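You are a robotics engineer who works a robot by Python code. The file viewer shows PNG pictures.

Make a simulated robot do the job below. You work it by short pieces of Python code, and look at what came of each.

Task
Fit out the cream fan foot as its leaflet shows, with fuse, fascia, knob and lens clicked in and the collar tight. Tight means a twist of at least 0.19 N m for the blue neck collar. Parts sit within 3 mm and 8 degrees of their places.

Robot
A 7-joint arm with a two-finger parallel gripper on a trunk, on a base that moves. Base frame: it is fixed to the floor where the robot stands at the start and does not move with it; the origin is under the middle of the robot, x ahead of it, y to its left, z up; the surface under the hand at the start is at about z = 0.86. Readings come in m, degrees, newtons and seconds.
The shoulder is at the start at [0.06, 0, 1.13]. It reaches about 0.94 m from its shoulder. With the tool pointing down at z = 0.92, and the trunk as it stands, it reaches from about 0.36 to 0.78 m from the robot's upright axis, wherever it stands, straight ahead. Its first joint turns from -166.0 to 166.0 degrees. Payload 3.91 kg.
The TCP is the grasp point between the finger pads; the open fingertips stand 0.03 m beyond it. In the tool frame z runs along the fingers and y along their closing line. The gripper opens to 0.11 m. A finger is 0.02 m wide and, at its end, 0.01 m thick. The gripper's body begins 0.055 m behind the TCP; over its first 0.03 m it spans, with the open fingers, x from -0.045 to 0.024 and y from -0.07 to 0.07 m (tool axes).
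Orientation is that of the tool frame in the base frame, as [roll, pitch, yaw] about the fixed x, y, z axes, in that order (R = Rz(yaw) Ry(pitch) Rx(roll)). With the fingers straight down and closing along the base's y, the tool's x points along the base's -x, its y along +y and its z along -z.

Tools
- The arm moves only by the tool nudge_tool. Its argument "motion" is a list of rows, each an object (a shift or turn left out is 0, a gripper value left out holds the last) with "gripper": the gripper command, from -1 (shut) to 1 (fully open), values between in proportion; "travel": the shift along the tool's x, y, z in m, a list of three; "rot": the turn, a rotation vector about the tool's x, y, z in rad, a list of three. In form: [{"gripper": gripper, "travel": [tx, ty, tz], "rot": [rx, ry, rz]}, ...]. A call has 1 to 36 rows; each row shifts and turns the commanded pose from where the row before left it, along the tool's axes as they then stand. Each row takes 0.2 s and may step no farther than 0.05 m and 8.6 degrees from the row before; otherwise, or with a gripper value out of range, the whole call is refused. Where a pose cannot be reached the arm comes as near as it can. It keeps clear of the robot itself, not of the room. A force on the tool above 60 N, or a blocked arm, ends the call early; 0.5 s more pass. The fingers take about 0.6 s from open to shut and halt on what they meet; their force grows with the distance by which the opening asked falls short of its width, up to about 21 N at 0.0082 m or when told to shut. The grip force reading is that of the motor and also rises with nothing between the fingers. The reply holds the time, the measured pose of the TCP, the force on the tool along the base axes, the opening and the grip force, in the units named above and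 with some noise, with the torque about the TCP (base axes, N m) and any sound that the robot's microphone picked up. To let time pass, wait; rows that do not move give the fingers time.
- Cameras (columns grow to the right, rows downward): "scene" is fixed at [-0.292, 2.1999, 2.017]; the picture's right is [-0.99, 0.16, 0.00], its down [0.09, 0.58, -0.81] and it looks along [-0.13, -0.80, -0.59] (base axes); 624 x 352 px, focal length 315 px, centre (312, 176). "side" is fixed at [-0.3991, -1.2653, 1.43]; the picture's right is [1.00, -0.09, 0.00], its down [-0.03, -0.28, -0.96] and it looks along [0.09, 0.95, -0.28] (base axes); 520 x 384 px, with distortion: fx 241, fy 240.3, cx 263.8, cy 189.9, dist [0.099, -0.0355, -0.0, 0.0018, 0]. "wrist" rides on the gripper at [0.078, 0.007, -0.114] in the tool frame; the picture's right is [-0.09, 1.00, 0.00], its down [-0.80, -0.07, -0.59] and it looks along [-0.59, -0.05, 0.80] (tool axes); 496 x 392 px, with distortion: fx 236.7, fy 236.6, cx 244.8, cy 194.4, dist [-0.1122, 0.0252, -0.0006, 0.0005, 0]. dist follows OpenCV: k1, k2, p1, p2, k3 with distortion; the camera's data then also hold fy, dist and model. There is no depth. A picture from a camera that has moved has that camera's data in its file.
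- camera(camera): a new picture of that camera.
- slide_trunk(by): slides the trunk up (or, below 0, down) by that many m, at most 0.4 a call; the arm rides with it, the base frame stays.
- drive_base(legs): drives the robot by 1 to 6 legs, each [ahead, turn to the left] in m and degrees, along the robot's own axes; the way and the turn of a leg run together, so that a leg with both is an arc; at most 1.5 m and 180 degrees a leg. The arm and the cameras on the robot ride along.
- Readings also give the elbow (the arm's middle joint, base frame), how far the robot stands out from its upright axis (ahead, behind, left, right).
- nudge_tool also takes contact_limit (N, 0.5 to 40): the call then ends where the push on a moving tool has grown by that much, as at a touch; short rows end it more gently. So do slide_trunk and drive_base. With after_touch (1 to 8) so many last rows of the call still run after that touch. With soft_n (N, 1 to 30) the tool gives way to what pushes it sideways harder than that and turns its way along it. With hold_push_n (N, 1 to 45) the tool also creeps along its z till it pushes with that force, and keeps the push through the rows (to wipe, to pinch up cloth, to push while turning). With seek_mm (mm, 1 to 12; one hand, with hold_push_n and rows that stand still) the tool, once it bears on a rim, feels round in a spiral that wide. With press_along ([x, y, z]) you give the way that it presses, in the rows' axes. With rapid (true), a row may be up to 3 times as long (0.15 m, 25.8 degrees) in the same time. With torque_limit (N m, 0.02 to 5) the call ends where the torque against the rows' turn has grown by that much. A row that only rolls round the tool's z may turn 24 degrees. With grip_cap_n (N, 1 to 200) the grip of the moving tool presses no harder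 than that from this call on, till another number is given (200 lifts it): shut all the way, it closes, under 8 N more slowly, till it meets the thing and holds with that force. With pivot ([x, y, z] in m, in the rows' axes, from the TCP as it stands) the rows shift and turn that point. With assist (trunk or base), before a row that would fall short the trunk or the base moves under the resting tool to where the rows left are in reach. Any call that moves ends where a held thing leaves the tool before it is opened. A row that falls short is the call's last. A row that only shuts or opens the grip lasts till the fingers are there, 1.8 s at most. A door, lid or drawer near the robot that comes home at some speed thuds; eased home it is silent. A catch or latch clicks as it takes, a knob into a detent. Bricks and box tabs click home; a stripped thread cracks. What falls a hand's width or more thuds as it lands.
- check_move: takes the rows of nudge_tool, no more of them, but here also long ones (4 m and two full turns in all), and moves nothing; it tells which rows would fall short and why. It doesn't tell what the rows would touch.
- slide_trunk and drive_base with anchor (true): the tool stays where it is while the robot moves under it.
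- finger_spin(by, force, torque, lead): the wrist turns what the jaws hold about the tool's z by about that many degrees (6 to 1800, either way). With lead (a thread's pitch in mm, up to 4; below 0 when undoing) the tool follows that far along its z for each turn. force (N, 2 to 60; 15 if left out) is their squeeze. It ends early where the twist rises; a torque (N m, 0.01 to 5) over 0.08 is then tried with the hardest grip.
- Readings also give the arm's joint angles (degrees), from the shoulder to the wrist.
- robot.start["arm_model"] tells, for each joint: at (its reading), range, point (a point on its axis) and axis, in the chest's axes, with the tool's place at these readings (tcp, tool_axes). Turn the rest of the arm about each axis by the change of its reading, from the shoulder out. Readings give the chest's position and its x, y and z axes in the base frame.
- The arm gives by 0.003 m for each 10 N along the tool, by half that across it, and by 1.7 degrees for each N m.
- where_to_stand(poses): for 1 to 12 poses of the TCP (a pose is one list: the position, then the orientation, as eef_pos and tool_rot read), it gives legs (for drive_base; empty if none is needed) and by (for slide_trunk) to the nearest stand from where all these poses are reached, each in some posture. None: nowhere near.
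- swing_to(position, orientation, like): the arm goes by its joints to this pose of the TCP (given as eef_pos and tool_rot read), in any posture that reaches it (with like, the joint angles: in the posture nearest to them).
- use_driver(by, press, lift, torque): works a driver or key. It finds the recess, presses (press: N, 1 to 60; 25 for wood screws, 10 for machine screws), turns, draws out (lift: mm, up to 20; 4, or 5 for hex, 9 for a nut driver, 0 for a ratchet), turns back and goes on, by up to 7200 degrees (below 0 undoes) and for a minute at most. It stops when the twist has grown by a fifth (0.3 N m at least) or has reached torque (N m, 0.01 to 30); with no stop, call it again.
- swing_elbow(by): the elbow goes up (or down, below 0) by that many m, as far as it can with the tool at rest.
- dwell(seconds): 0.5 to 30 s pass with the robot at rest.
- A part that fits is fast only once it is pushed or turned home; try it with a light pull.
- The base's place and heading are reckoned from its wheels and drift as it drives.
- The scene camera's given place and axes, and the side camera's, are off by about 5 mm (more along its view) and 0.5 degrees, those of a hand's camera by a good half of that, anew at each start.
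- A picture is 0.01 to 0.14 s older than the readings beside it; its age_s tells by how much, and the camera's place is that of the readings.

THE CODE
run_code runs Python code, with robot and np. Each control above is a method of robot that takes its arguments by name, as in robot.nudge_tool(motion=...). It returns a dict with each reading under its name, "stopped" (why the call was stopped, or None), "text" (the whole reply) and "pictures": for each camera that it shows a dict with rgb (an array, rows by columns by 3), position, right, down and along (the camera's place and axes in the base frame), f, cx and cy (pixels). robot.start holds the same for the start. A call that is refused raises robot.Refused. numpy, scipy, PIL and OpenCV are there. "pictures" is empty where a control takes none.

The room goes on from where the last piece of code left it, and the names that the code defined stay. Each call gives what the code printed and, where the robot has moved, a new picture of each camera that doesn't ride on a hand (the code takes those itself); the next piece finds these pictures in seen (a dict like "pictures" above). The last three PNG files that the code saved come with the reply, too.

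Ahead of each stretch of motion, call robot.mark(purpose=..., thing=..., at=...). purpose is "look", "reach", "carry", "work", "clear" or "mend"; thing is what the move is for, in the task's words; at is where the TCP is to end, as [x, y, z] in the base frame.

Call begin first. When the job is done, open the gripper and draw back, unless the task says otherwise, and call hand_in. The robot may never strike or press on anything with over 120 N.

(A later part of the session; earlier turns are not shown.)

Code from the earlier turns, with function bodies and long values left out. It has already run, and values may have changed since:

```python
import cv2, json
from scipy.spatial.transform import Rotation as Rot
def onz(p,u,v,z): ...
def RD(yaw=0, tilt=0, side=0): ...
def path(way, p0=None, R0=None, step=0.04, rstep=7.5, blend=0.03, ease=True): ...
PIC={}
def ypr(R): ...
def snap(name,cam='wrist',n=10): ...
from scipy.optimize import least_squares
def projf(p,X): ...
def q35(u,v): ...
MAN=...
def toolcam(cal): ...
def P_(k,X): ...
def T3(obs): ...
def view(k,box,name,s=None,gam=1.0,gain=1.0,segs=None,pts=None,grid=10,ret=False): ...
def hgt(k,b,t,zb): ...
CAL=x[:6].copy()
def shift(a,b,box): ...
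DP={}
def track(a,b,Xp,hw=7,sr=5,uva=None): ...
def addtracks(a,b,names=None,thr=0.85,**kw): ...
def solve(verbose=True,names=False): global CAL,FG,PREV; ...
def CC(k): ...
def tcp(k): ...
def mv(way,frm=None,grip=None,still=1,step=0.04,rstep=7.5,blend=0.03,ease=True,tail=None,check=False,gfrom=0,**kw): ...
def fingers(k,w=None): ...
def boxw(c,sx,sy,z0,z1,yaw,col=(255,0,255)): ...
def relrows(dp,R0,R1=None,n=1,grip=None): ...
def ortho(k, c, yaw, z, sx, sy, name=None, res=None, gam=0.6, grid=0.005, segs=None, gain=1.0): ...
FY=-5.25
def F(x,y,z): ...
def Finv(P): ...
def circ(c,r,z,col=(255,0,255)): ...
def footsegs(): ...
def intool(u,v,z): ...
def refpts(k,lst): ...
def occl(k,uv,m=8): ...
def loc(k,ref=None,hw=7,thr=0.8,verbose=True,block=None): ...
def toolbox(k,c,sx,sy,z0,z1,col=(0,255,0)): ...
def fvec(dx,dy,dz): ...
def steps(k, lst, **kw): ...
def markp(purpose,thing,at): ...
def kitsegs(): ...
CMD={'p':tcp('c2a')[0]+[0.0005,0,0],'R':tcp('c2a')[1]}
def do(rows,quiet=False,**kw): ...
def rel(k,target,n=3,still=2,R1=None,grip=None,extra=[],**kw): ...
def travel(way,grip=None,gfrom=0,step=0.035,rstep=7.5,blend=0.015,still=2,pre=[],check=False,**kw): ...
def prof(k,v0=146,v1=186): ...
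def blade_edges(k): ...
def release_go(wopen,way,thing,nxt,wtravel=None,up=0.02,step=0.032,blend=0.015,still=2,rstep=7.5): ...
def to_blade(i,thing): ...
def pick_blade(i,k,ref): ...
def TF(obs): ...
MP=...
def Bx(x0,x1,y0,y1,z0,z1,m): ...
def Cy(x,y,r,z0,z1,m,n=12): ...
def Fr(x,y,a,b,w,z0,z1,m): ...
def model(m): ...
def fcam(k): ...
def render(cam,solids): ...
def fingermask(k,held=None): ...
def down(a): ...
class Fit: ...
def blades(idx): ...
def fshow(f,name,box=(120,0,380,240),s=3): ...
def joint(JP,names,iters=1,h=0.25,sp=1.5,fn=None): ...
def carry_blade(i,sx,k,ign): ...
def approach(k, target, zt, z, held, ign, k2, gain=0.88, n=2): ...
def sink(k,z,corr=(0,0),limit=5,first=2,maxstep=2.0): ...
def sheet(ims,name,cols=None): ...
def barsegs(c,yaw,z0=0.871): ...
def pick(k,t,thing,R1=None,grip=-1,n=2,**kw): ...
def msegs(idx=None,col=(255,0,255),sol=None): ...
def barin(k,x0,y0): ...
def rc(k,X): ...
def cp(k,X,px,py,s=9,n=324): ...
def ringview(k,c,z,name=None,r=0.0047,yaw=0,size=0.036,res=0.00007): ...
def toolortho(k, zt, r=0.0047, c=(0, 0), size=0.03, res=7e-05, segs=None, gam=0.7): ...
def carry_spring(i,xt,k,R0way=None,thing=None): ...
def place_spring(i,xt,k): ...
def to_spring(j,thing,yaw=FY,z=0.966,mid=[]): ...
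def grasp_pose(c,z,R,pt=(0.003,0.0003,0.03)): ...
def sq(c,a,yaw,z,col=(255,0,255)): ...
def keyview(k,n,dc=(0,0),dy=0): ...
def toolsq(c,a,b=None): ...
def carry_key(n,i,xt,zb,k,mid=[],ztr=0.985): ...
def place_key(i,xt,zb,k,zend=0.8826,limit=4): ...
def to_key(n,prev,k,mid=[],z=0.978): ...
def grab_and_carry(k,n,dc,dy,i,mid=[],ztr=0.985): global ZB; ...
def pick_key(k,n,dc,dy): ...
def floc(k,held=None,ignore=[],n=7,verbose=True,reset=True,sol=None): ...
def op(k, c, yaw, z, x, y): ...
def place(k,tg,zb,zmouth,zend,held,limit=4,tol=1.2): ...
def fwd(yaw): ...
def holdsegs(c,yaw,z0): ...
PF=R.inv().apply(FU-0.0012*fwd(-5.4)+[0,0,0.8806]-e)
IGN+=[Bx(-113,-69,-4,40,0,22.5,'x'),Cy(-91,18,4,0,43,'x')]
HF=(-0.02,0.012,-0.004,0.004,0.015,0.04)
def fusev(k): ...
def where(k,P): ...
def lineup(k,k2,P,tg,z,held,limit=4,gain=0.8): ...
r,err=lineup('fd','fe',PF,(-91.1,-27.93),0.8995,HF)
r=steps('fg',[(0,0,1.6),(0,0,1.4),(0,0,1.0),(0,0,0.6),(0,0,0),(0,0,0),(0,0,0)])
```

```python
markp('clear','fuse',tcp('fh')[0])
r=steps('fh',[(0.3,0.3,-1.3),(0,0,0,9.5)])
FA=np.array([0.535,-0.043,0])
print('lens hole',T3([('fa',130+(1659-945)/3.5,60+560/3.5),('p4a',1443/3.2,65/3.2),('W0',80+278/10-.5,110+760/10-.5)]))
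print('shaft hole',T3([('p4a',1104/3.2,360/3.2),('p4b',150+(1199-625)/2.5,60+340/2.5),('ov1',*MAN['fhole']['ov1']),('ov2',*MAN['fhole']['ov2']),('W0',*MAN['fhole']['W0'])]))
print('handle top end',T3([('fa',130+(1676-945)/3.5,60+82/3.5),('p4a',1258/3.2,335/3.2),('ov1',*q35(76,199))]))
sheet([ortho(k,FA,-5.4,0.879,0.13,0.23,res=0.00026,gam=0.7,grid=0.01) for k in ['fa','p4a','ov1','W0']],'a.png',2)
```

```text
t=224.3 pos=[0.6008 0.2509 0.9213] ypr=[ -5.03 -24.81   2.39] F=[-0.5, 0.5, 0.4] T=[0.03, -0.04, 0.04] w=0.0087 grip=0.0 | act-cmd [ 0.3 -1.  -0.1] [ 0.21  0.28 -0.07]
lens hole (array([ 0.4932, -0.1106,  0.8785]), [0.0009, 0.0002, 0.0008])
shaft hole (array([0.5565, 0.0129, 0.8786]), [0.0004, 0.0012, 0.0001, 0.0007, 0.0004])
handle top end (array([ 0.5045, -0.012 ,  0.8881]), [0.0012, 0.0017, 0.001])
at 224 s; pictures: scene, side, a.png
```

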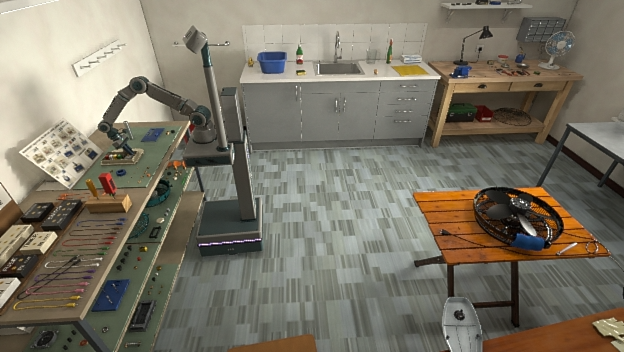

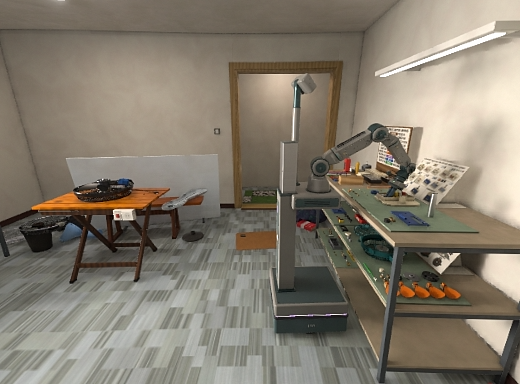

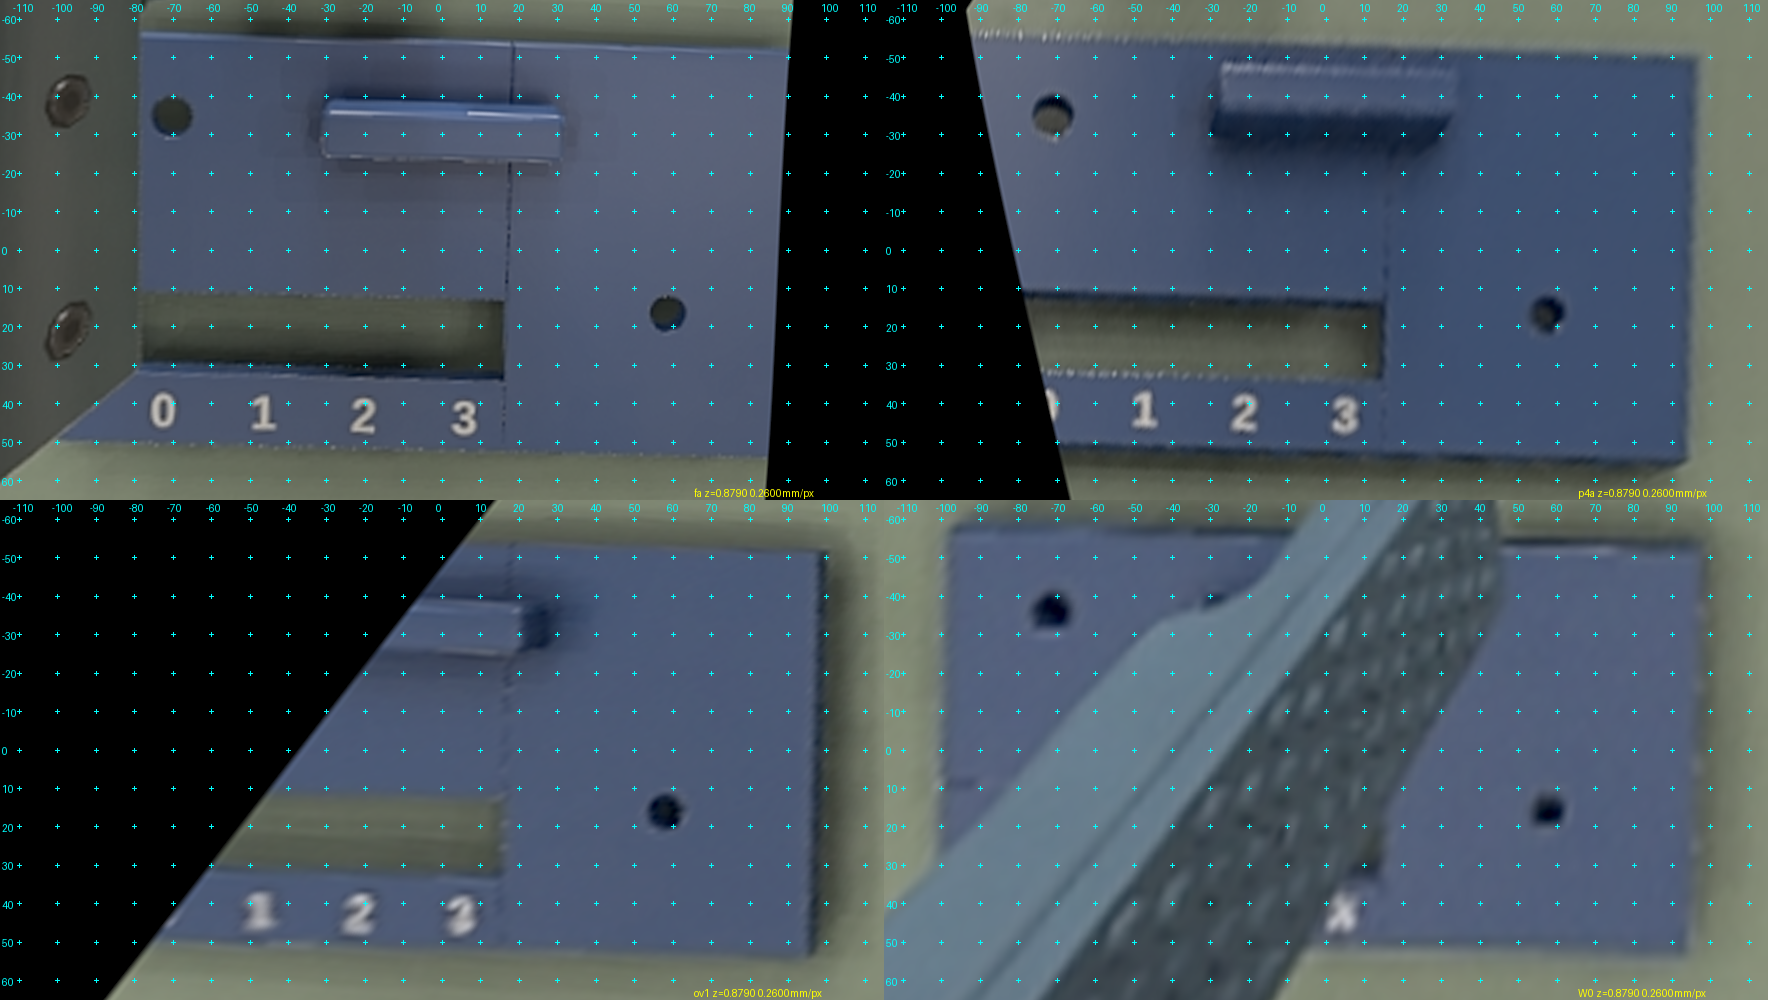

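```python
FAY=-6.8;Rz=Rot.from_euler('z',-5.4,degrees=True);HD=FA+Rz.apply([-0.0332,-0.0012,0]);print(HD)
e=CMD['p'];markp('reach','fascia',HD+[0,0,0.928])
r=travel([(e+[0,0,0.03],CMD['R']),(e*[1,1,0]+[-0.003,-0.008,0.975],RD(FY-3,-24)),(HD+[0.002,0.008,0.968],RD(FAY-90)),(HD+[0,0,0.948],RD(FAY-90)),(HD+[0,0,0.928],RD(FAY-90))],grip=0.024,gfrom=4,step=0.032,blend=0.012)
snap('ga');print(tcp('ga')[0])
def fasc(o,yaw,z):
    # o: handle centre; yaw: of the foot-x axis of the fascia
    Rq=Rot.from_euler('z',yaw,degrees=True);L=lambda x,y:o+Rq.apply([x/1e3,y/1e3,0])
    return boxw(L(0,32),0.1962,0.1064,None,z,yaw)+circ(L(-60.4,48),0.0045,z)+circ(L(69.5,0),0.0052,z)+boxw(L(30.8,56),0.099,0.021,None,z,yaw)+boxw(o,0.06,0.012,None,z+0.01,yaw,(0,255,0))
view('ga',(150,0,420,245),'a.png',s=4.5,gam=0.7,grid=20,segs=fasc(HD,FAY-90,0.8787))
```

```text
[ 0.5018 -0.0411  0.    ]
t=228.3 pos=[ 0.5001 -0.0402  0.9275] ypr=[-97.09  -0.16   0.08] F=[0.0, -0.3, 0.6] T=[0.0, -0.01, 0.04] w=0.0237 grip=0.0 | act-cmd [-1.8  0.9 -0.5] [ 0.08  0.16 -0.29]
    mean force: [0.17, 0.08, -0.5]
[ 0.4996 -0.0393  0.9273]
at 228 s; pictures: scene, side, a.png
```

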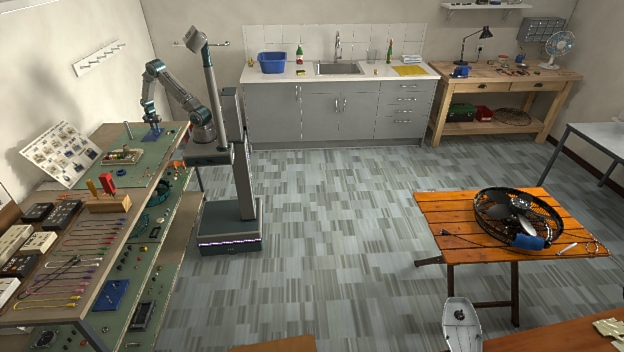

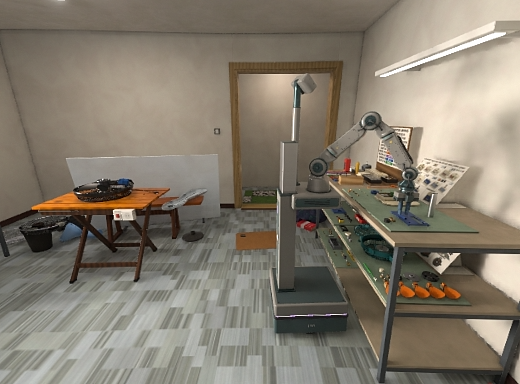

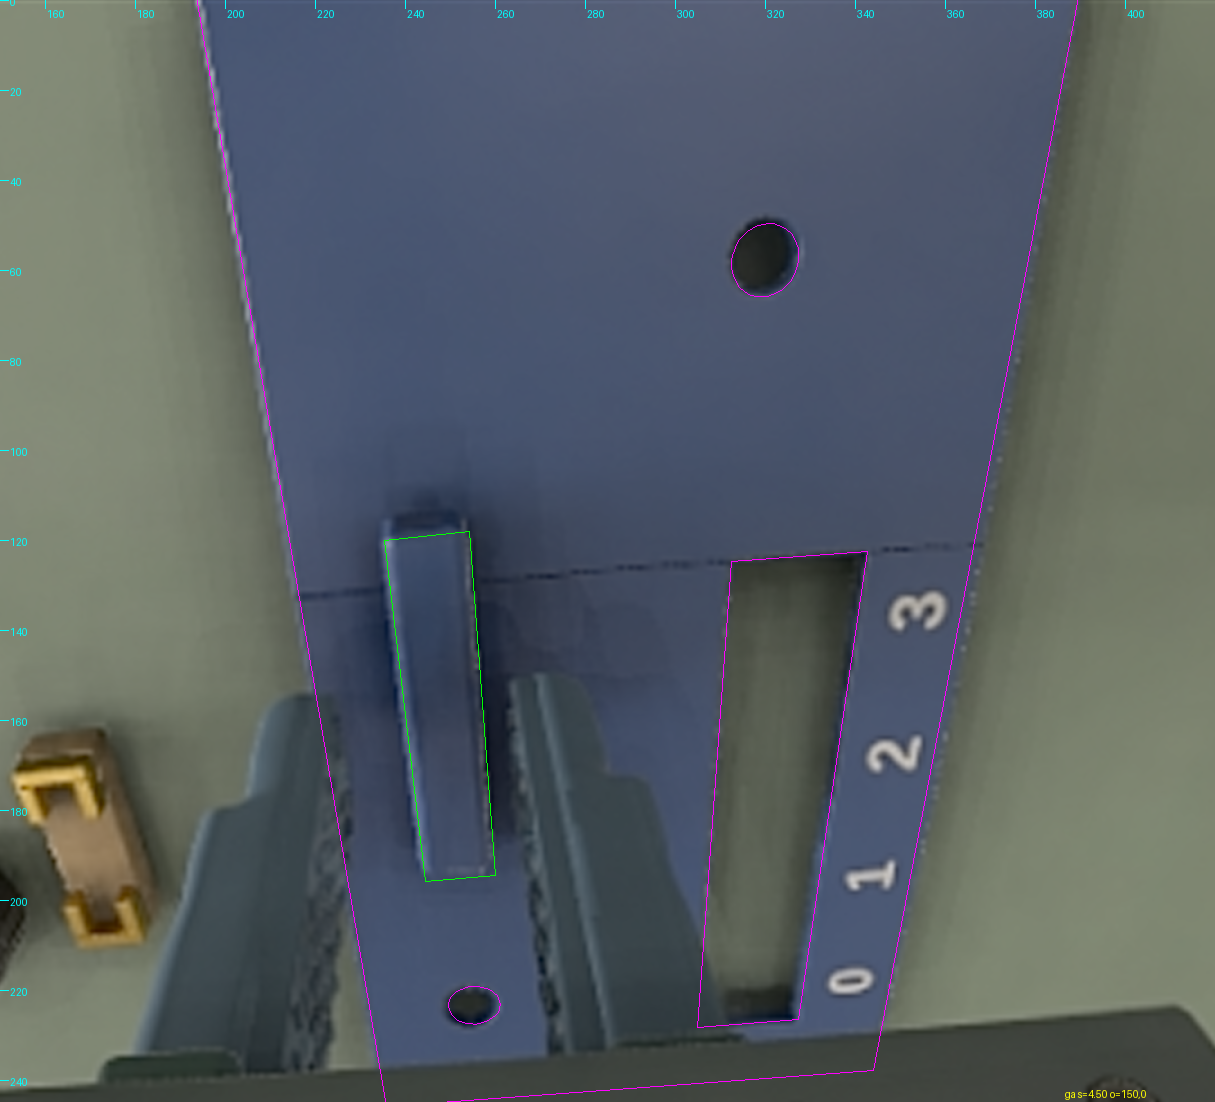

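```python
r=pick('ga',HD+[-0.0005,0.0002,0.9103],'fascia',R1=RD(FAY-90))
snap('gb');e,R=tcp('gb');print(e,ypr(R))
FD={}
def fasc_feats(k,zt):
    # the fascia's holes and window corner in the tool frame, by picks refined as dark blobs
    tc=toolcam(CAL);out=[]
    for x,y,r_ in [(0.0604,0.048,0.0045),(-0.0695,0,0.0052)]:
        res=0.0001;n=200;I,J=np.meshgrid(np.arange(n)-n/2,np.arange(n)-n/2);Xs=np.c_[x+J.ravel()*res,y+I.ravel()*res,np.full(n*n,zt)]
        uv=projf(tc,Xs).astype(np.float32).reshape(n,n,2);im=cv2.remap(PIC[k]['f32'].astype(np.float32),uv[...,0],uv[...,1],cv2.INTER_CUBIC);out.append(im)
    return out
def tsegs(k,o,yaw,zt):
    # the fascia model in the tool frame: o=(x,y) of the handle centre, yaw in degrees about the tool's z
    e,R=tcp(k);Rq=Rot.from_euler('z',yaw,degrees=True)
    return [(e+R.apply(Rq.apply(sg*[-1,1,-1])+[o[0],o[1],zt]),col) for sg,col in fasc(np.zeros(3),0,0)]
view('gb',(150,0,420,245),'a.png',s=4.5,gam=0.7,grid=20,segs=tsegs('gb',(0,0.0002),0,0.0316))
```

```text
shift [  1.7  -1.5 -17. ]
t=229.8 pos=[ 0.5015 -0.0416  0.9112] ypr=[-96.52  -0.15   0.13] F=[0.7, 0.1, -0.2] T=[-0.04, 0.04, 0.02] w=0.0113 grip=21.2 | act-cmd [-1.4  0.7  0.4] [0.14 0.24 0.07]
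    mean force: [0.18, -0.05, 0.19]
[ 0.5014 -0.0416  0.9107] [-96.5417  -0.1199   0.1392]
at 230 s; pictures: scene, side, a.png
```

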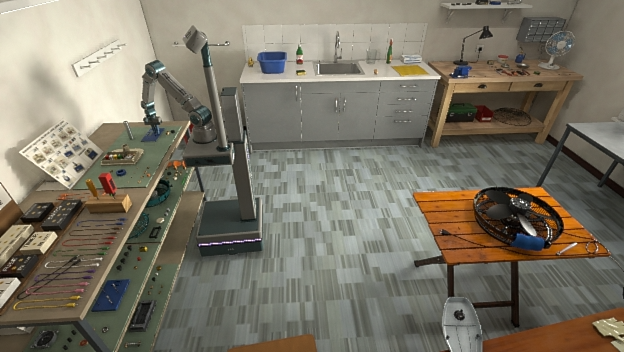

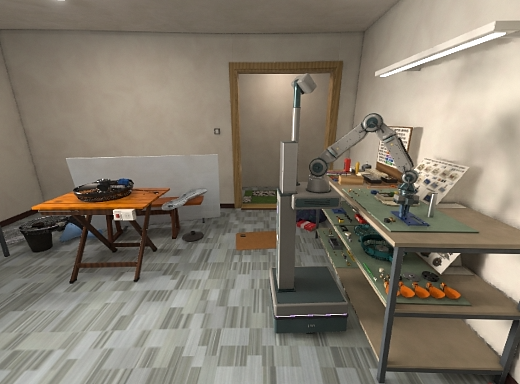

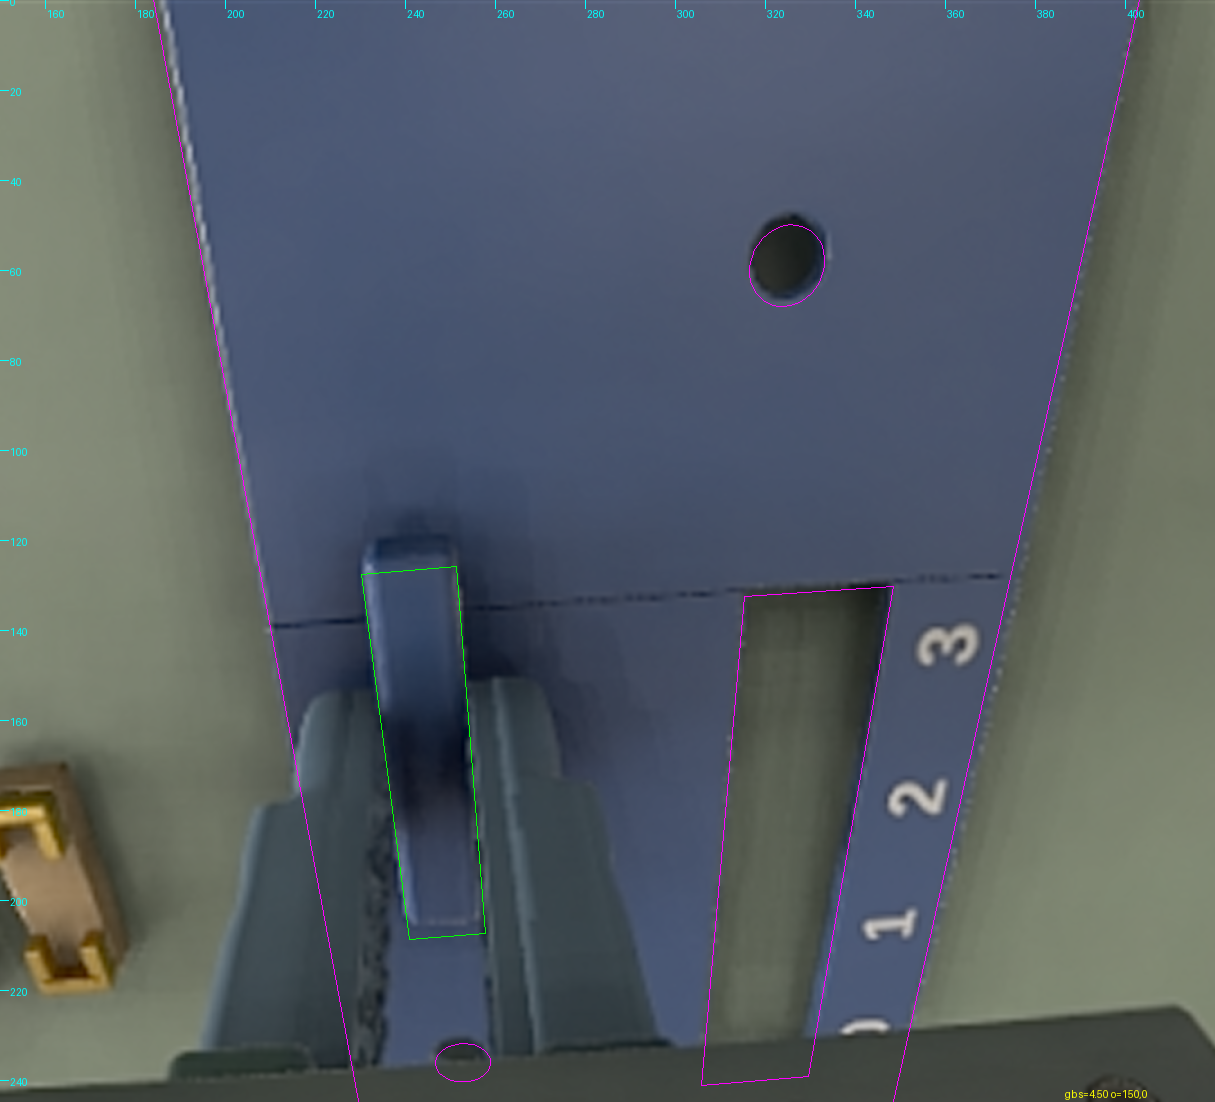

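```python
print(MP)
view('gb',(0,0,496,392),'a.png',s=2)
view('fd',(0,0,496,392),'b.png',s=2)
```

```text
{'sa': 18.594254968414766, 'sb': 10.617301437123244, 'sw': 2.946083045064727, 'hs': 7.3770704915775225, 'wa': 24.560089988770002, 'ww': 2.8407914168645085, 'hw': 10.458253739037275, 'wy': 26.070914032547755, 'pr': 2.4683875388757204, 'hp': 9.127779394100292, 'fy': -26.171523892094626, 'fb': 11.672369394189628, 'fw': 2.989673511051722, 'f0': 40.15010137212713, 'f1': 55.015208442953515, 'hf': 8.871684123606855, 'px': -91.04927344100993, 'py': 17.920373843670202, 'pa': 48.26183168205723, 'pb': 48.61995425541646, 'pw': 2.699625419711834, 'hk': 7.564106882764282, 'cx': -91.10454968805541, 'cy': -27.93419837558148, 'ca': 38.96687539775543, 'cb': 13.369991454057915, 'cw': 3.0825427540976693, 'cl': 10.525174432451609, 'hb': 7.578285375612266, 'hc': 12.537348595926703, 'x0': -128.92369087428386, 'x1': 67.34929435503368, 'y0': -51.31100992048975, 'y1': 55.14265107309608, 'rw': 2.935993141174261, 'hr': 25.41396795027559, 'pitch': 26}
at 230 s; pictures: a.png, b.png
```

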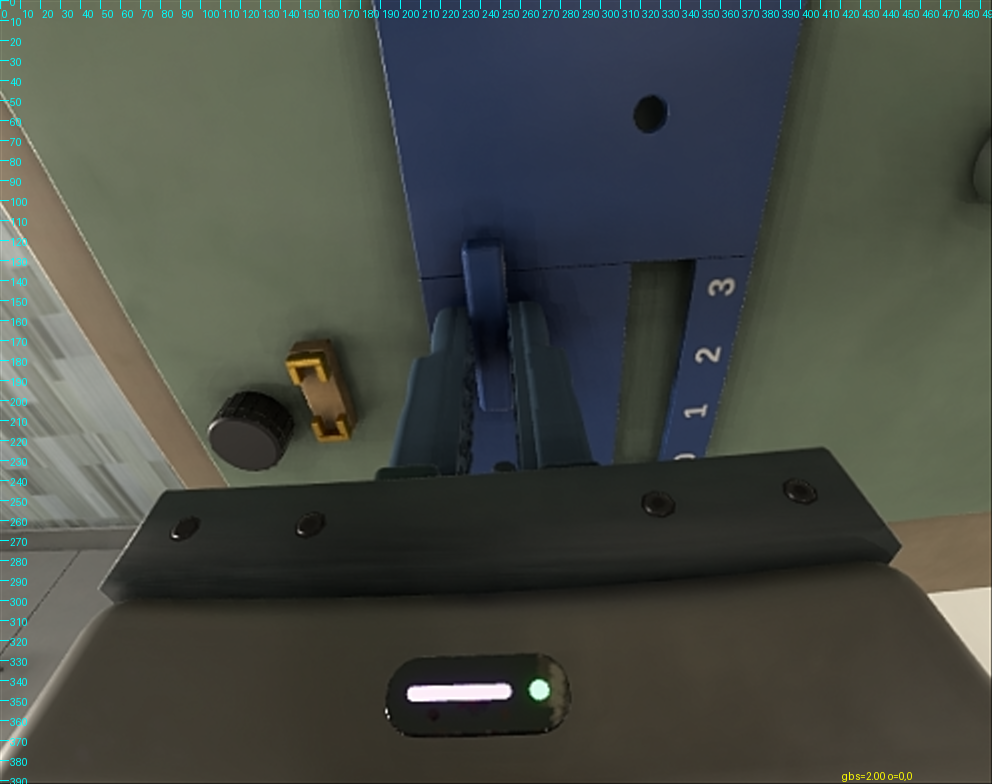

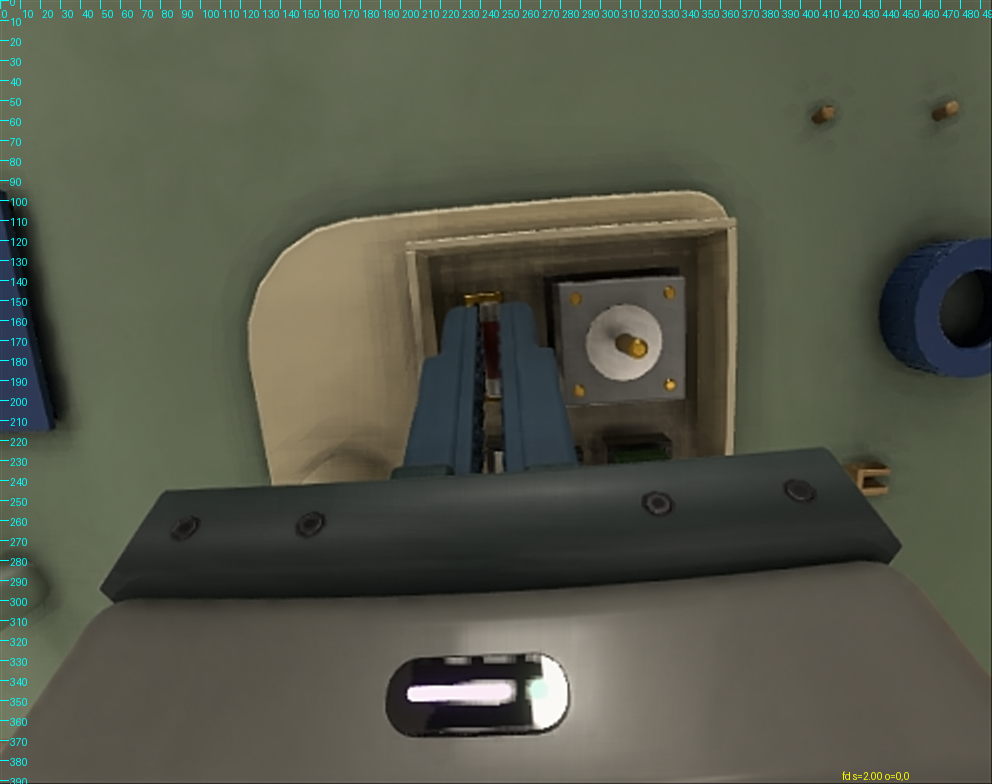

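```python
for k in ['fd','fe','ff','fg','fh','bc','tc','tc3','s4a','ov1','ov2','ov3']:
    e,R=tcp(k);print(k,Finv(e).round(3),ypr(R).round(1),k in DP,PIC[k]['w'])
```

```text
(k, box, name, s=None, gam=1.0, gain=1.0, segs=None, pts=None, grid=10, ret=False)
fd [-85.325 -25.959   0.931] [ -5.  -24.6   2.1] True 0.0053
fe [-84.681 -28.34    0.928] [ -5.  -24.6   2.2] True 0.0053
ff [-84.87  -28.082   0.924] [ -4.9 -24.6   2.1] True 0.0053
fg [-84.819 -28.169   0.921] [ -5.  -24.5   2.2] True 0.0053
fh [-84.941 -28.199   0.921] [ -5.  -24.4   2.2] True 0.0053
bc [  2.578 -25.991   0.927] [-5.2  0.   0.2] True 0.0045
tc [-90.992  18.213   0.942] [-5.6  0.1 -0.2] True 0.0409
tc3 [-91.757  18.404   0.924] [-5.5  0.2 -0.1] True 0.0409
s4a [39.432 -0.9    0.945] [-5.5  0.1 -0.1] True 0.0029
ov1 [-111.749    3.556    1.131] [-1.6  5.8 -0.1] True 0.11
ov2 [-285.461  -75.668    1.139] [-89.6   0.1   0.2] True 0.11
ov3 [-247.566  158.375    1.137] [-92.3   0.1   0.1] True 0.11
at 230 s; pictures: none, as the robot has not moved
```

```python
e0=CMD['p'].copy();R0=CMD['R']
tgt=F(-30.1,-30.4,0.973);print(tgt)
way=[(e0+[0,0,0.03],R0),(np.array([0.505,0.02,0.992]),RD(-88)),(np.array([0.54,0.15,0.997]),RD(-52)),(np.array([tgt[0]-0.015,tgt[1]-0.003,0.995]),RD(FY-3)),(tgt,RD(FY))]
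def fclear(ps,c,r):
    o=[]
    for p,R in ps:
        q=R.inv().apply(np.array([c[0],c[1],p[2]])-p)*1e3
        dx=max(abs(q[0])-98.1,0);dy=max(abs(q[1]-32)-53.2,0)
        o.append(np.hypot(dx,dy)-r)
    return np.array(o)
ps=path(way,e0,R0,0.03,6.5,0.02)
print(len(ps));
for (p,R),a,b in zip(ps,fclear(ps,(0.6775,-0.018),15),fclear(ps,(0.648,0.183),20)): print(p.round(3),ypr(R).round(0),'tube',a.round(0),'neck',b.round(0))
travel(way,step=0.03,rstep=6.5,blend=0.02,check=True)
```

```text
[0.6544 0.2447 0.973 ]
19
[ 0.502 -0.042  0.925] [-97.   0.   0.] tube 71.0 neck 126.0
[ 0.503 -0.031  0.949] [-95.   0.   0.] tube 72.0 neck 115.0
[ 0.504 -0.01   0.967] [-92.   0.   0.] tube 74.0 neck 93.0
[0.505 0.012 0.984] [-89.   0.   0.] tube 72.0 neck 73.0
[0.509 0.034 0.992] [-84.   0.   0.] tube 62.0 neck 57.0
[0.515 0.056 0.993] [-78.   0.   0.] tube 44.0 neck 52.0
[0.521 0.079 0.994] [-72.   0.   0.] tube 39.0 neck 48.0
[0.527 0.101 0.995] [-66.   0.   0.] tube 58.0 neck 39.0
[0.533 0.123 0.996] [-59.   0.   0.] tube 82.0 neck 24.0
[0.54  0.145 0.997] [-53.   0.   0.] tube 100.0 neck 4.0
[0.551 0.161 0.997] [-47.   0.   0.] tube 104.0 neck -19.0
[0.565 0.173 0.996] [-41.   0.   0.] tube 108.0 neck -20.0
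[0.58  0.186 0.996] [-35.   0.   0.] tube 120.0 neck -20.0
[0.594 0.199 0.996] [-28.   0.   0.] tube 137.0 neck -20.0
[0.608 0.212 0.996] [-22.   0.   0.] tube 159.0 neck -20.0
[0.622 0.225 0.995] [-16.   0.   0.] tube 184.0 neck -8.0
[0.636 0.237 0.993] [-10.   0.   0.] tube 208.0 neck 10.0
[0.649 0.244 0.981] [-6.  0.  0.] tube 221.0 neck 19.0
[0.654 0.245 0.973] [-5.  0.  0.] tube 223.0 neck 21.0
21 every row is in reach
at 230 s; pictures: scene, side
```

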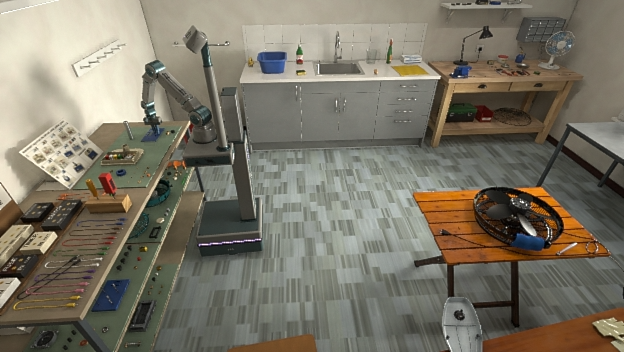

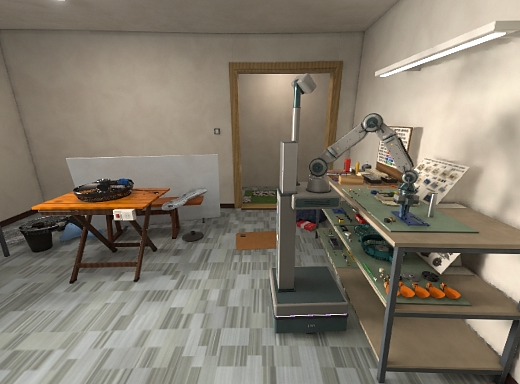

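```python
markp('carry','fascia',F(-30.1,-30.4,0.942))
r=travel(way,step=0.03,rstep=6.5,blend=0.02,still=3)
snap('gc');e,R=tcp('gc');print(Finv(e),ypr(R))
view('gc',(0,0,496,260),'a.png',s=3,gam=0.7,segs=tsegs('gc',(0.0007,0.0003),0,0.032))
```

```text
t=234.3 pos=[0.6522 0.244  0.9741] ypr=[-5.26  0.12 -0.26] F=[0.2, 0.3, -0.9] T=[0.02, -0.01, 0.01] w=0.0113 grip=20.8 | act-cmd [-2.2 -0.7  1.1] [-0.26 -0.12 -0.01]
    mean force: [0.18, 0.35, -0.96]
[-32.2752 -31.0326   0.9742] [-5.3214  0.1547 -0.3213]
at 234 s; pictures: scene, side, a.png
```

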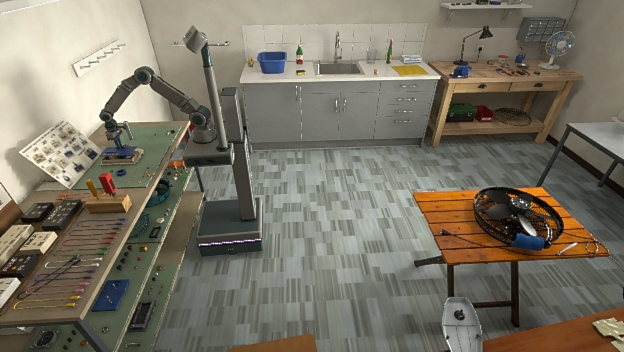

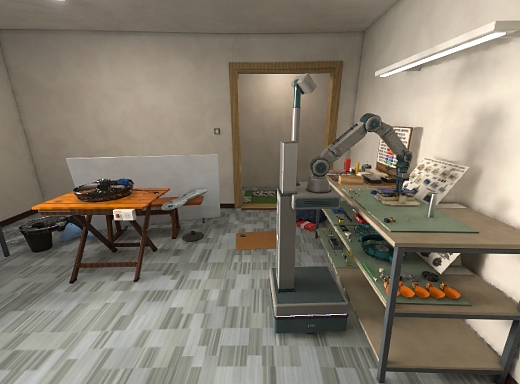

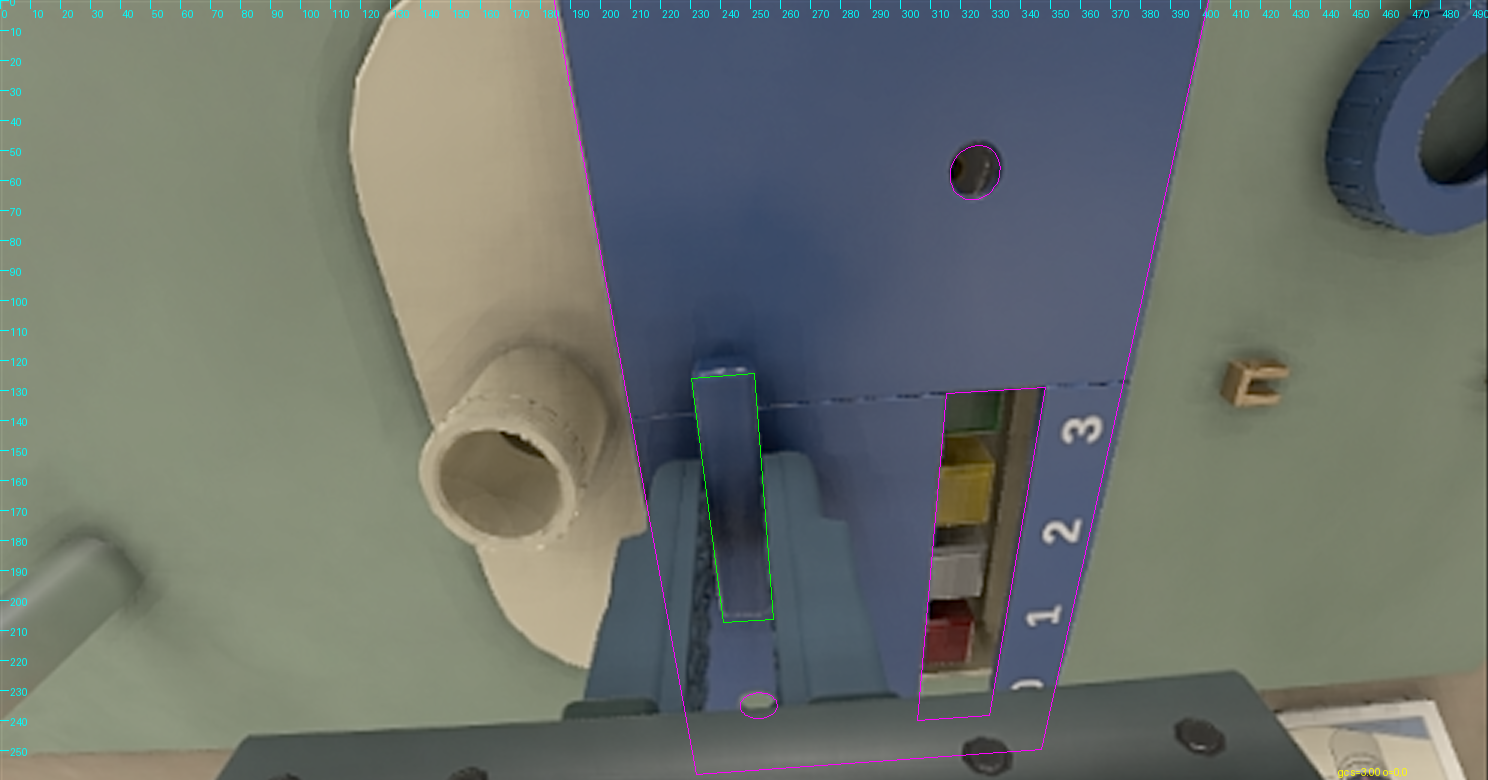

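```python
L=[k for k in PIC if k in DP and 'tcp' in PIC[k]]
for k in L:
    uv=P_(k,F(-31,-89,0.935));e,R=tcp(k)
    if 20<uv[0]<476 and 15<uv[1]<215 : print(k,uv.round(0),Finv(e).round(3),ypr(R).round(0),occl(k,uv))
```

```text
ov1 [180. 145.] [-111.749    3.556    1.131] [-2.  6. -0.] False
ov2 [426. 115.] [-285.461  -75.668    1.139] [-90.   0.   0.] False
s4a [52. 78.] [39.432 -0.9    0.945] [-6.  0. -0.] False
s4b [31. 90.] [37.254 -0.615  0.93 ] [-6.  0. -0.] False
s4c [27. 88.] [38.55   0.178  0.929] [-6. -0. -0.] False
s4d [25. 89.] [38.169  0.287  0.928] [-6.  0. -0.] False
s3a [ 56. 128.] [18.173 -0.553  0.932] [-5. -0. -0.] False
s3b [ 60. 136.] [13.878  0.122  0.933] [-5. -0. -0.] False
s3c [ 46. 144.] [14.537 -0.483  0.922] [-5. -0. -0.] False
s2a [ 90. 187.] [-18.318  -0.326   0.934] [-5.  0.  0.] False
s2b [ 84. 184.] [-14.846  -0.309   0.931] [-5.  0.  0.] False
s2c [ 74. 194.] [-13.833  -0.605   0.921] [-5.  0.  0.] False
bc [110. 156.] [  2.578 -25.991   0.927] [-5.  0.  0.] False
bd [115. 160.] [  0.137 -27.804   0.927] [-5.  0.  0.] False
be [112. 161.] [  0.004 -26.719   0.926] [-5.  0.  0.] False
bf [100. 170.] [  1.413 -26.628   0.915] [-5.  0.  0.] False
p2c [ 28. 140.] [12.72  23.929  0.938] [-5.  0.  0.] False
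p3c [ 52. 181.] [-13.286  23.787   0.936] [-5.  0. -0.] False
p3c2 [ 47. 182.] [-13.012  26.823   0.935] [-5.  0.  0.] False
p3c3 [ 33. 191.] [-11.895  26.679   0.924] [-5. -0. -0.] False
p4d [ 83. 213.] [-47.533  25.963   0.939] [-5. 20. -2.] False
krc [23. 79.] [39.975 26.185  0.957] [-5.  0. -0.] False
kwc [ 48. 127.] [12.434 26.342  0.956] [-5. -0.  0.] False
kwc2 [ 32. 130.] [15.003 25.901  0.944] [-5. -0.  0.] False
kwc3 [ 24. 137.] [13.426 26.416  0.938] [-5. -0. -0.] False
kyc [ 65. 167.] [-13.491  27.515   0.954] [-5.  0.  0.] False
kyc2 [ 59. 173.] [-13.097  25.917   0.945] [-5.  0.  0.] False
kyc3 [ 52. 179.] [-13.057  25.456   0.939] [-5.  0.  0.] False
kgc [ 83. 201.] [-39.684  26.506   0.951] [-5. -0. -0.] False
kgc2 [ 79. 202.] [-37.632  26.478   0.947] [-5. -0. -0.] False
kgc3 [ 73. 211.] [-38.385  25.82    0.938] [-5. -0. -0.] False
at 234 s; pictures: none, as the robot has not moved
```

```python
NK=F(-31,-89,0.935)
ims=[ortho(k,NK,FY,0.935,0.056,0.056,None,res=0.00014,segs=circ(NK,0.019,0.935)+circ(NK,0.0145,0.935),gam=0.9) for k in ['s4a','s3b','bc','bd','kwc','kyc','s2b','gc']]
sheet(ims,'a.png',4)
```

```text
at 234 s; pictures: a.png
```

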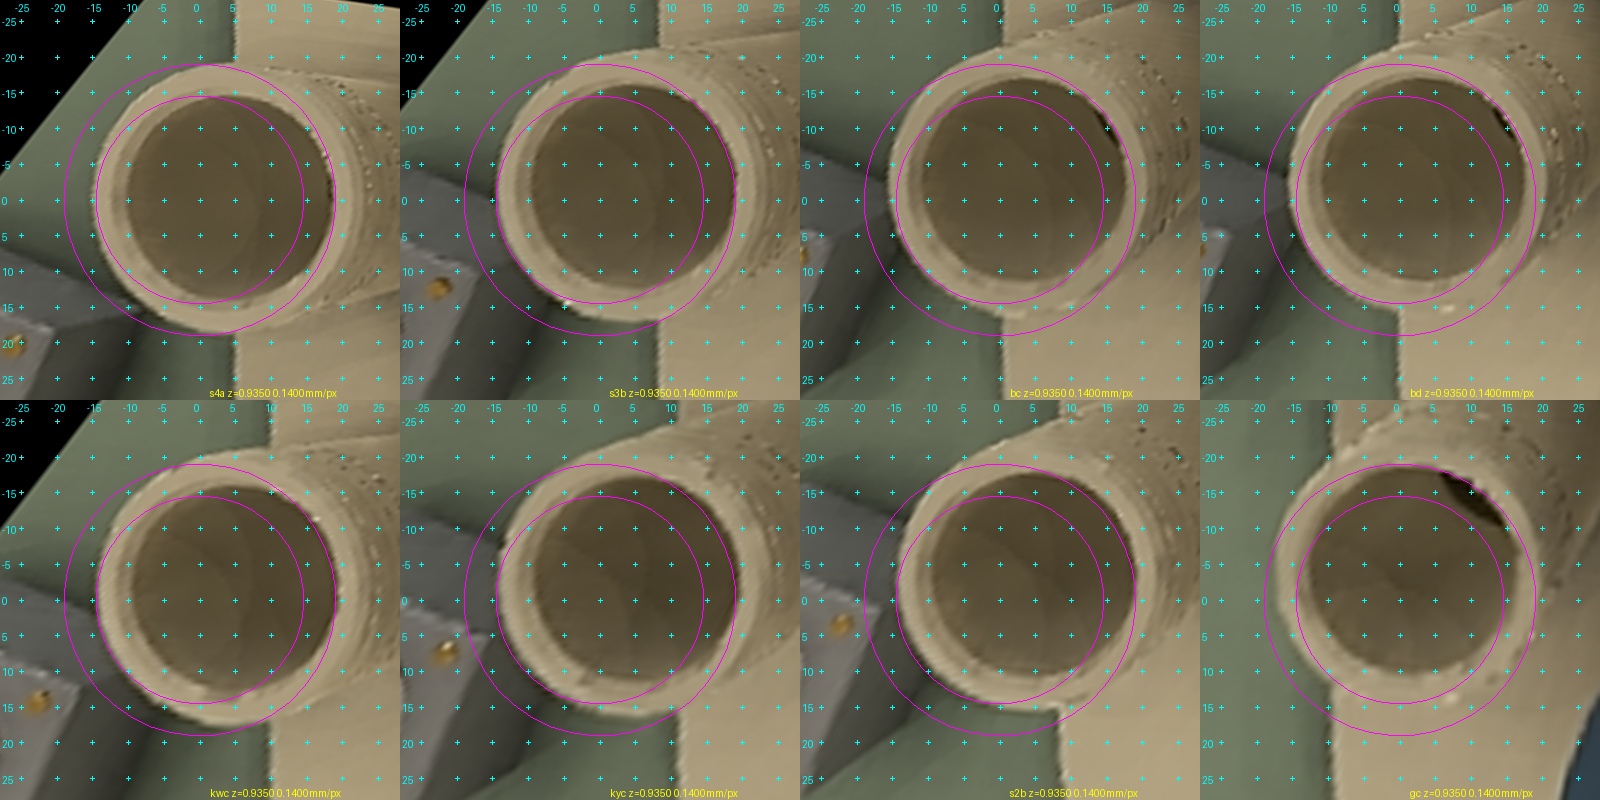

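```python
from scipy.ndimage import gaussian_filter1d, map_coordinates
def samp(k,X,ch=None):
    uv=projf(CC(k),X.reshape(-1,3));im=PIC[k]['f32'].astype(np.float32)
    v=cv2.remap(im,uv[:,0].astype(np.float32).reshape(X.shape[:2]),uv[:,1].astype(np.float32).reshape(X.shape[:2]),cv2.INTER_CUBIC,borderMode=cv2.BORDER_REPLICATE)
    return v,uv.reshape(*X.shape[:2],2)
def redges(k,c,r,dr=0.003,sign=1,angs=None,feat=lambda v:v.mean(-1),thr=8):
    angs=np.arange(0,360,7.5) if angs is None else np.array(angs);a=np.radians(angs);rs=r+np.arange(-dr,dr,0.00005)
    X=np.array(c)+np.stack([np.cos(a)[:,None]*rs,np.sin(a)[:,None]*rs,0*a[:,None]*rs],-1);v,uv=samp(k,X);f=feat(v)
    g=gaussian_filter1d(f,5,axis=1,order=1)*20;g=np.abs(g) if sign==0 else g*sign;j=g.argmax(1);o=[]
    for i in range(len(a)):
        if 3<j[i]<len(rs)-4 and g[i,j[i]]>thr and not occl(k,uv[i,j[i]],3): o.append((k,uv[i,j[i]],angs[i],g[i,j[i]]))
    return o
def cfit(obs,x0,fixz=None):
    def res(x):
        z=x[2] if fixz is None else fixz
        return np.array([np.linalg.norm(onz(CAMS[k],*uv,z)[:2]-x[:2])-x[3] for k,uv,a,g in obs])*1e3
    CAMS={k:CC(k) for k in set(o[0] for o in obs)}
    s=least_squares(res,x0,x_scale=0.001,loss='soft_l1',f_scale=0.15)
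    if fixz is not None: s.x[2]=fixz
    return s.x,res(s.x)
KS=['s4a','s4b','s3a','s3b','s3c','s2a','s2b','s2c','bc','bd','be','bf','p3c','p3c2','kwc','kyc','kyc2','kyc3','kgc']
x=np.r_[F(-30.8,-89,0.931),0.0145]
for it in range(3):
    obs=sum([redges(k,x[:3],x[3],0.003 if it==0 else 0.0015) for k in KS],[])
    x,rr=cfit(obs,x);print(Finv(x[:3]),x[3],np.median(np.abs(rr)),len(obs))
NKB=x.copy()
for a0 in range(0,360,30): print(a0,np.median([e for e,o in zip(rr,obs) if a0<=o[2]<a0+30]).round(2),end='; ')
ims=[ortho(k,x[:3],FY,x[2],0.056,0.056,None,res=0.00014,segs=circ(x[:3],0.019,x[2])+circ(x[:3],x[3],x[2]),gam=0.9) for k in ['s4a','s3b','bc','bd','kwc','kyc','s2b','gc']]
sheet(ims,'a.png',4)
```

```text
[-31.0427 -89.9565   0.9286] 0.015226009504563157 0.11111571648098148 912
[-31.0462 -89.9429   0.9285] 0.015208781636370997 0.08822332565985078 912
[-31.0507 -89.943    0.9285] 0.01520709753273032 0.09726556326337346 912
0 -0.07; 30 -0.04; 60 0.05; 90 0.0; 120 0.0; 150 -0.0; 180 -0.05; 210 -0.0; 240 -0.0; 270 0.05; 300 0.0; 330 -0.05;
at 234 s; pictures: a.png
```

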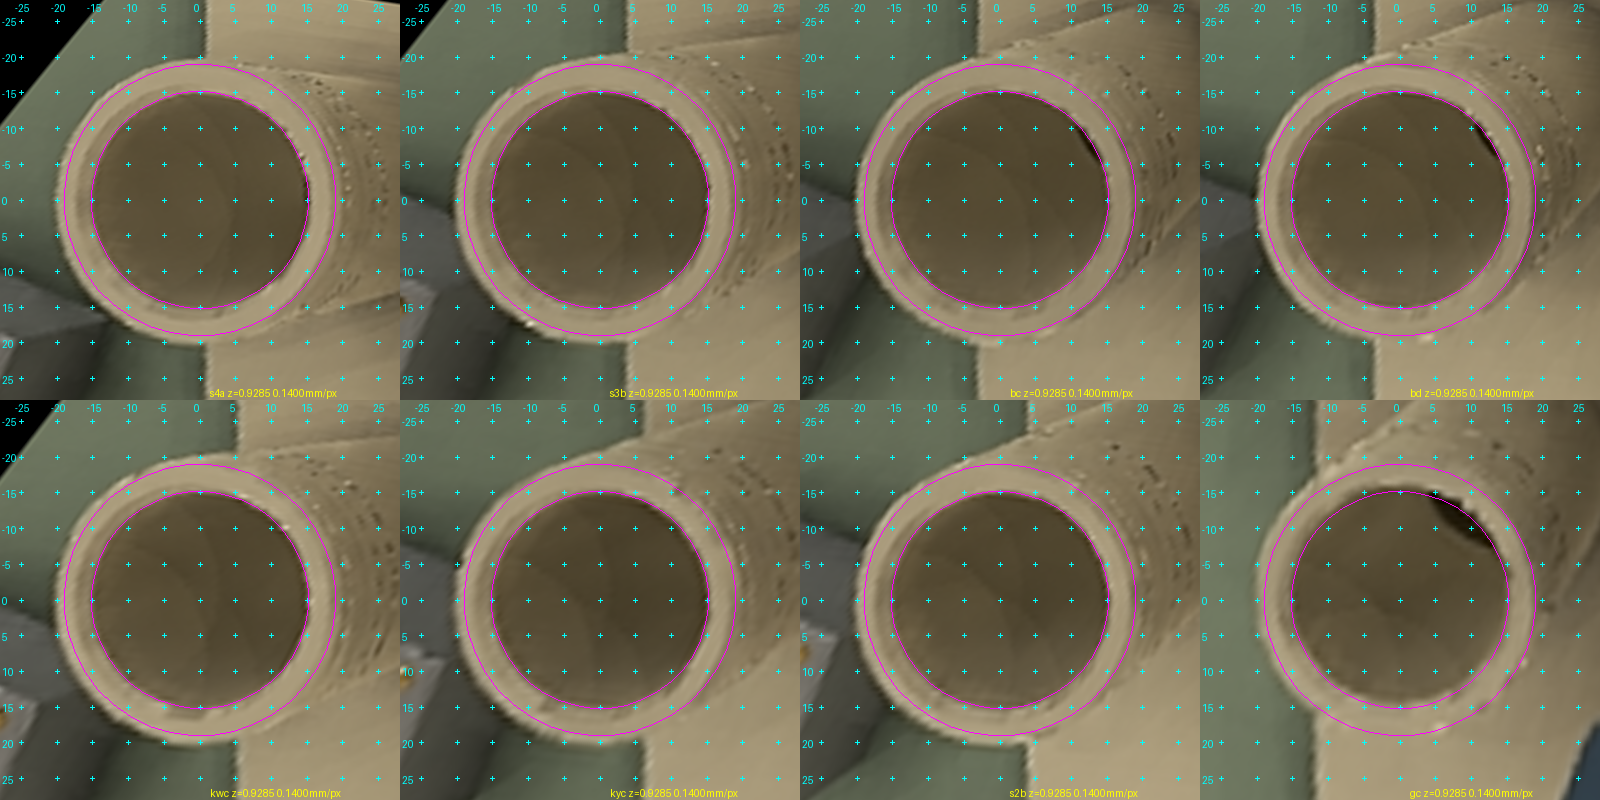

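```python
S1=onz(CC('gc'),419,127,0.884);print(S1,Finv(S1))
ks=[k for k in L if 20<P_(k,S1)[0]<480 and 12<P_(k,S1)[1]<215 and list(PIC).index(k)>list(PIC).index('bc')]
print([(k,P_(k,S1).round(0)) for k in ks])
ks2=['bd','p2c','p3c','kwc','kyc','kgc','kgc3','gc']
sheet([ortho(k,S1,FY,0.884,0.04,0.04,None,res=0.0001,gam=0.9) for k in ks2],'a.png',4)
```

```text
[0.6735 0.4003 0.884 ] [-25.2978 126.3214   0.884 ]
[('bd', array([467., 107.])), ('be', array([467., 108.])), ('p1c', array([397.,  46.])), ('p1c2', array([402.,  41.])), ('p1c3', array([413.,  45.])), ('p2c', array([391.,  87.])), ('p2c2', array([390.,  85.])), ('p2c3', array([401.,  90.])), ('p3c', array([385., 126.])), ('p3c2', array([382., 126.])), ('p3c3', array([391., 131.])), ('p4d', array([374., 139.])), ('p4e', array([377., 143.])), ('p4f', array([382., 153.])), ('krc', array([384.,  40.])), ('krc2', array([393.,  42.])), ('krc3', array([398.,  43.])), ('kwc', array([376.,  84.])), ('kwc2', array([385.,  83.])), ('kwc3', array([389.,  88.])), ('kyc', array([369., 118.])), ('kyc2', array([377., 121.])), ('kyc3', array([381., 124.])), ('kgc', array([367., 151.])), ('kgc2', array([369., 150.])), ('kgc3', array([375., 156.])), ('tc', array([368., 203.])), ('tc2', array([373., 209.]))]
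at 234 s; pictures: a.png
```

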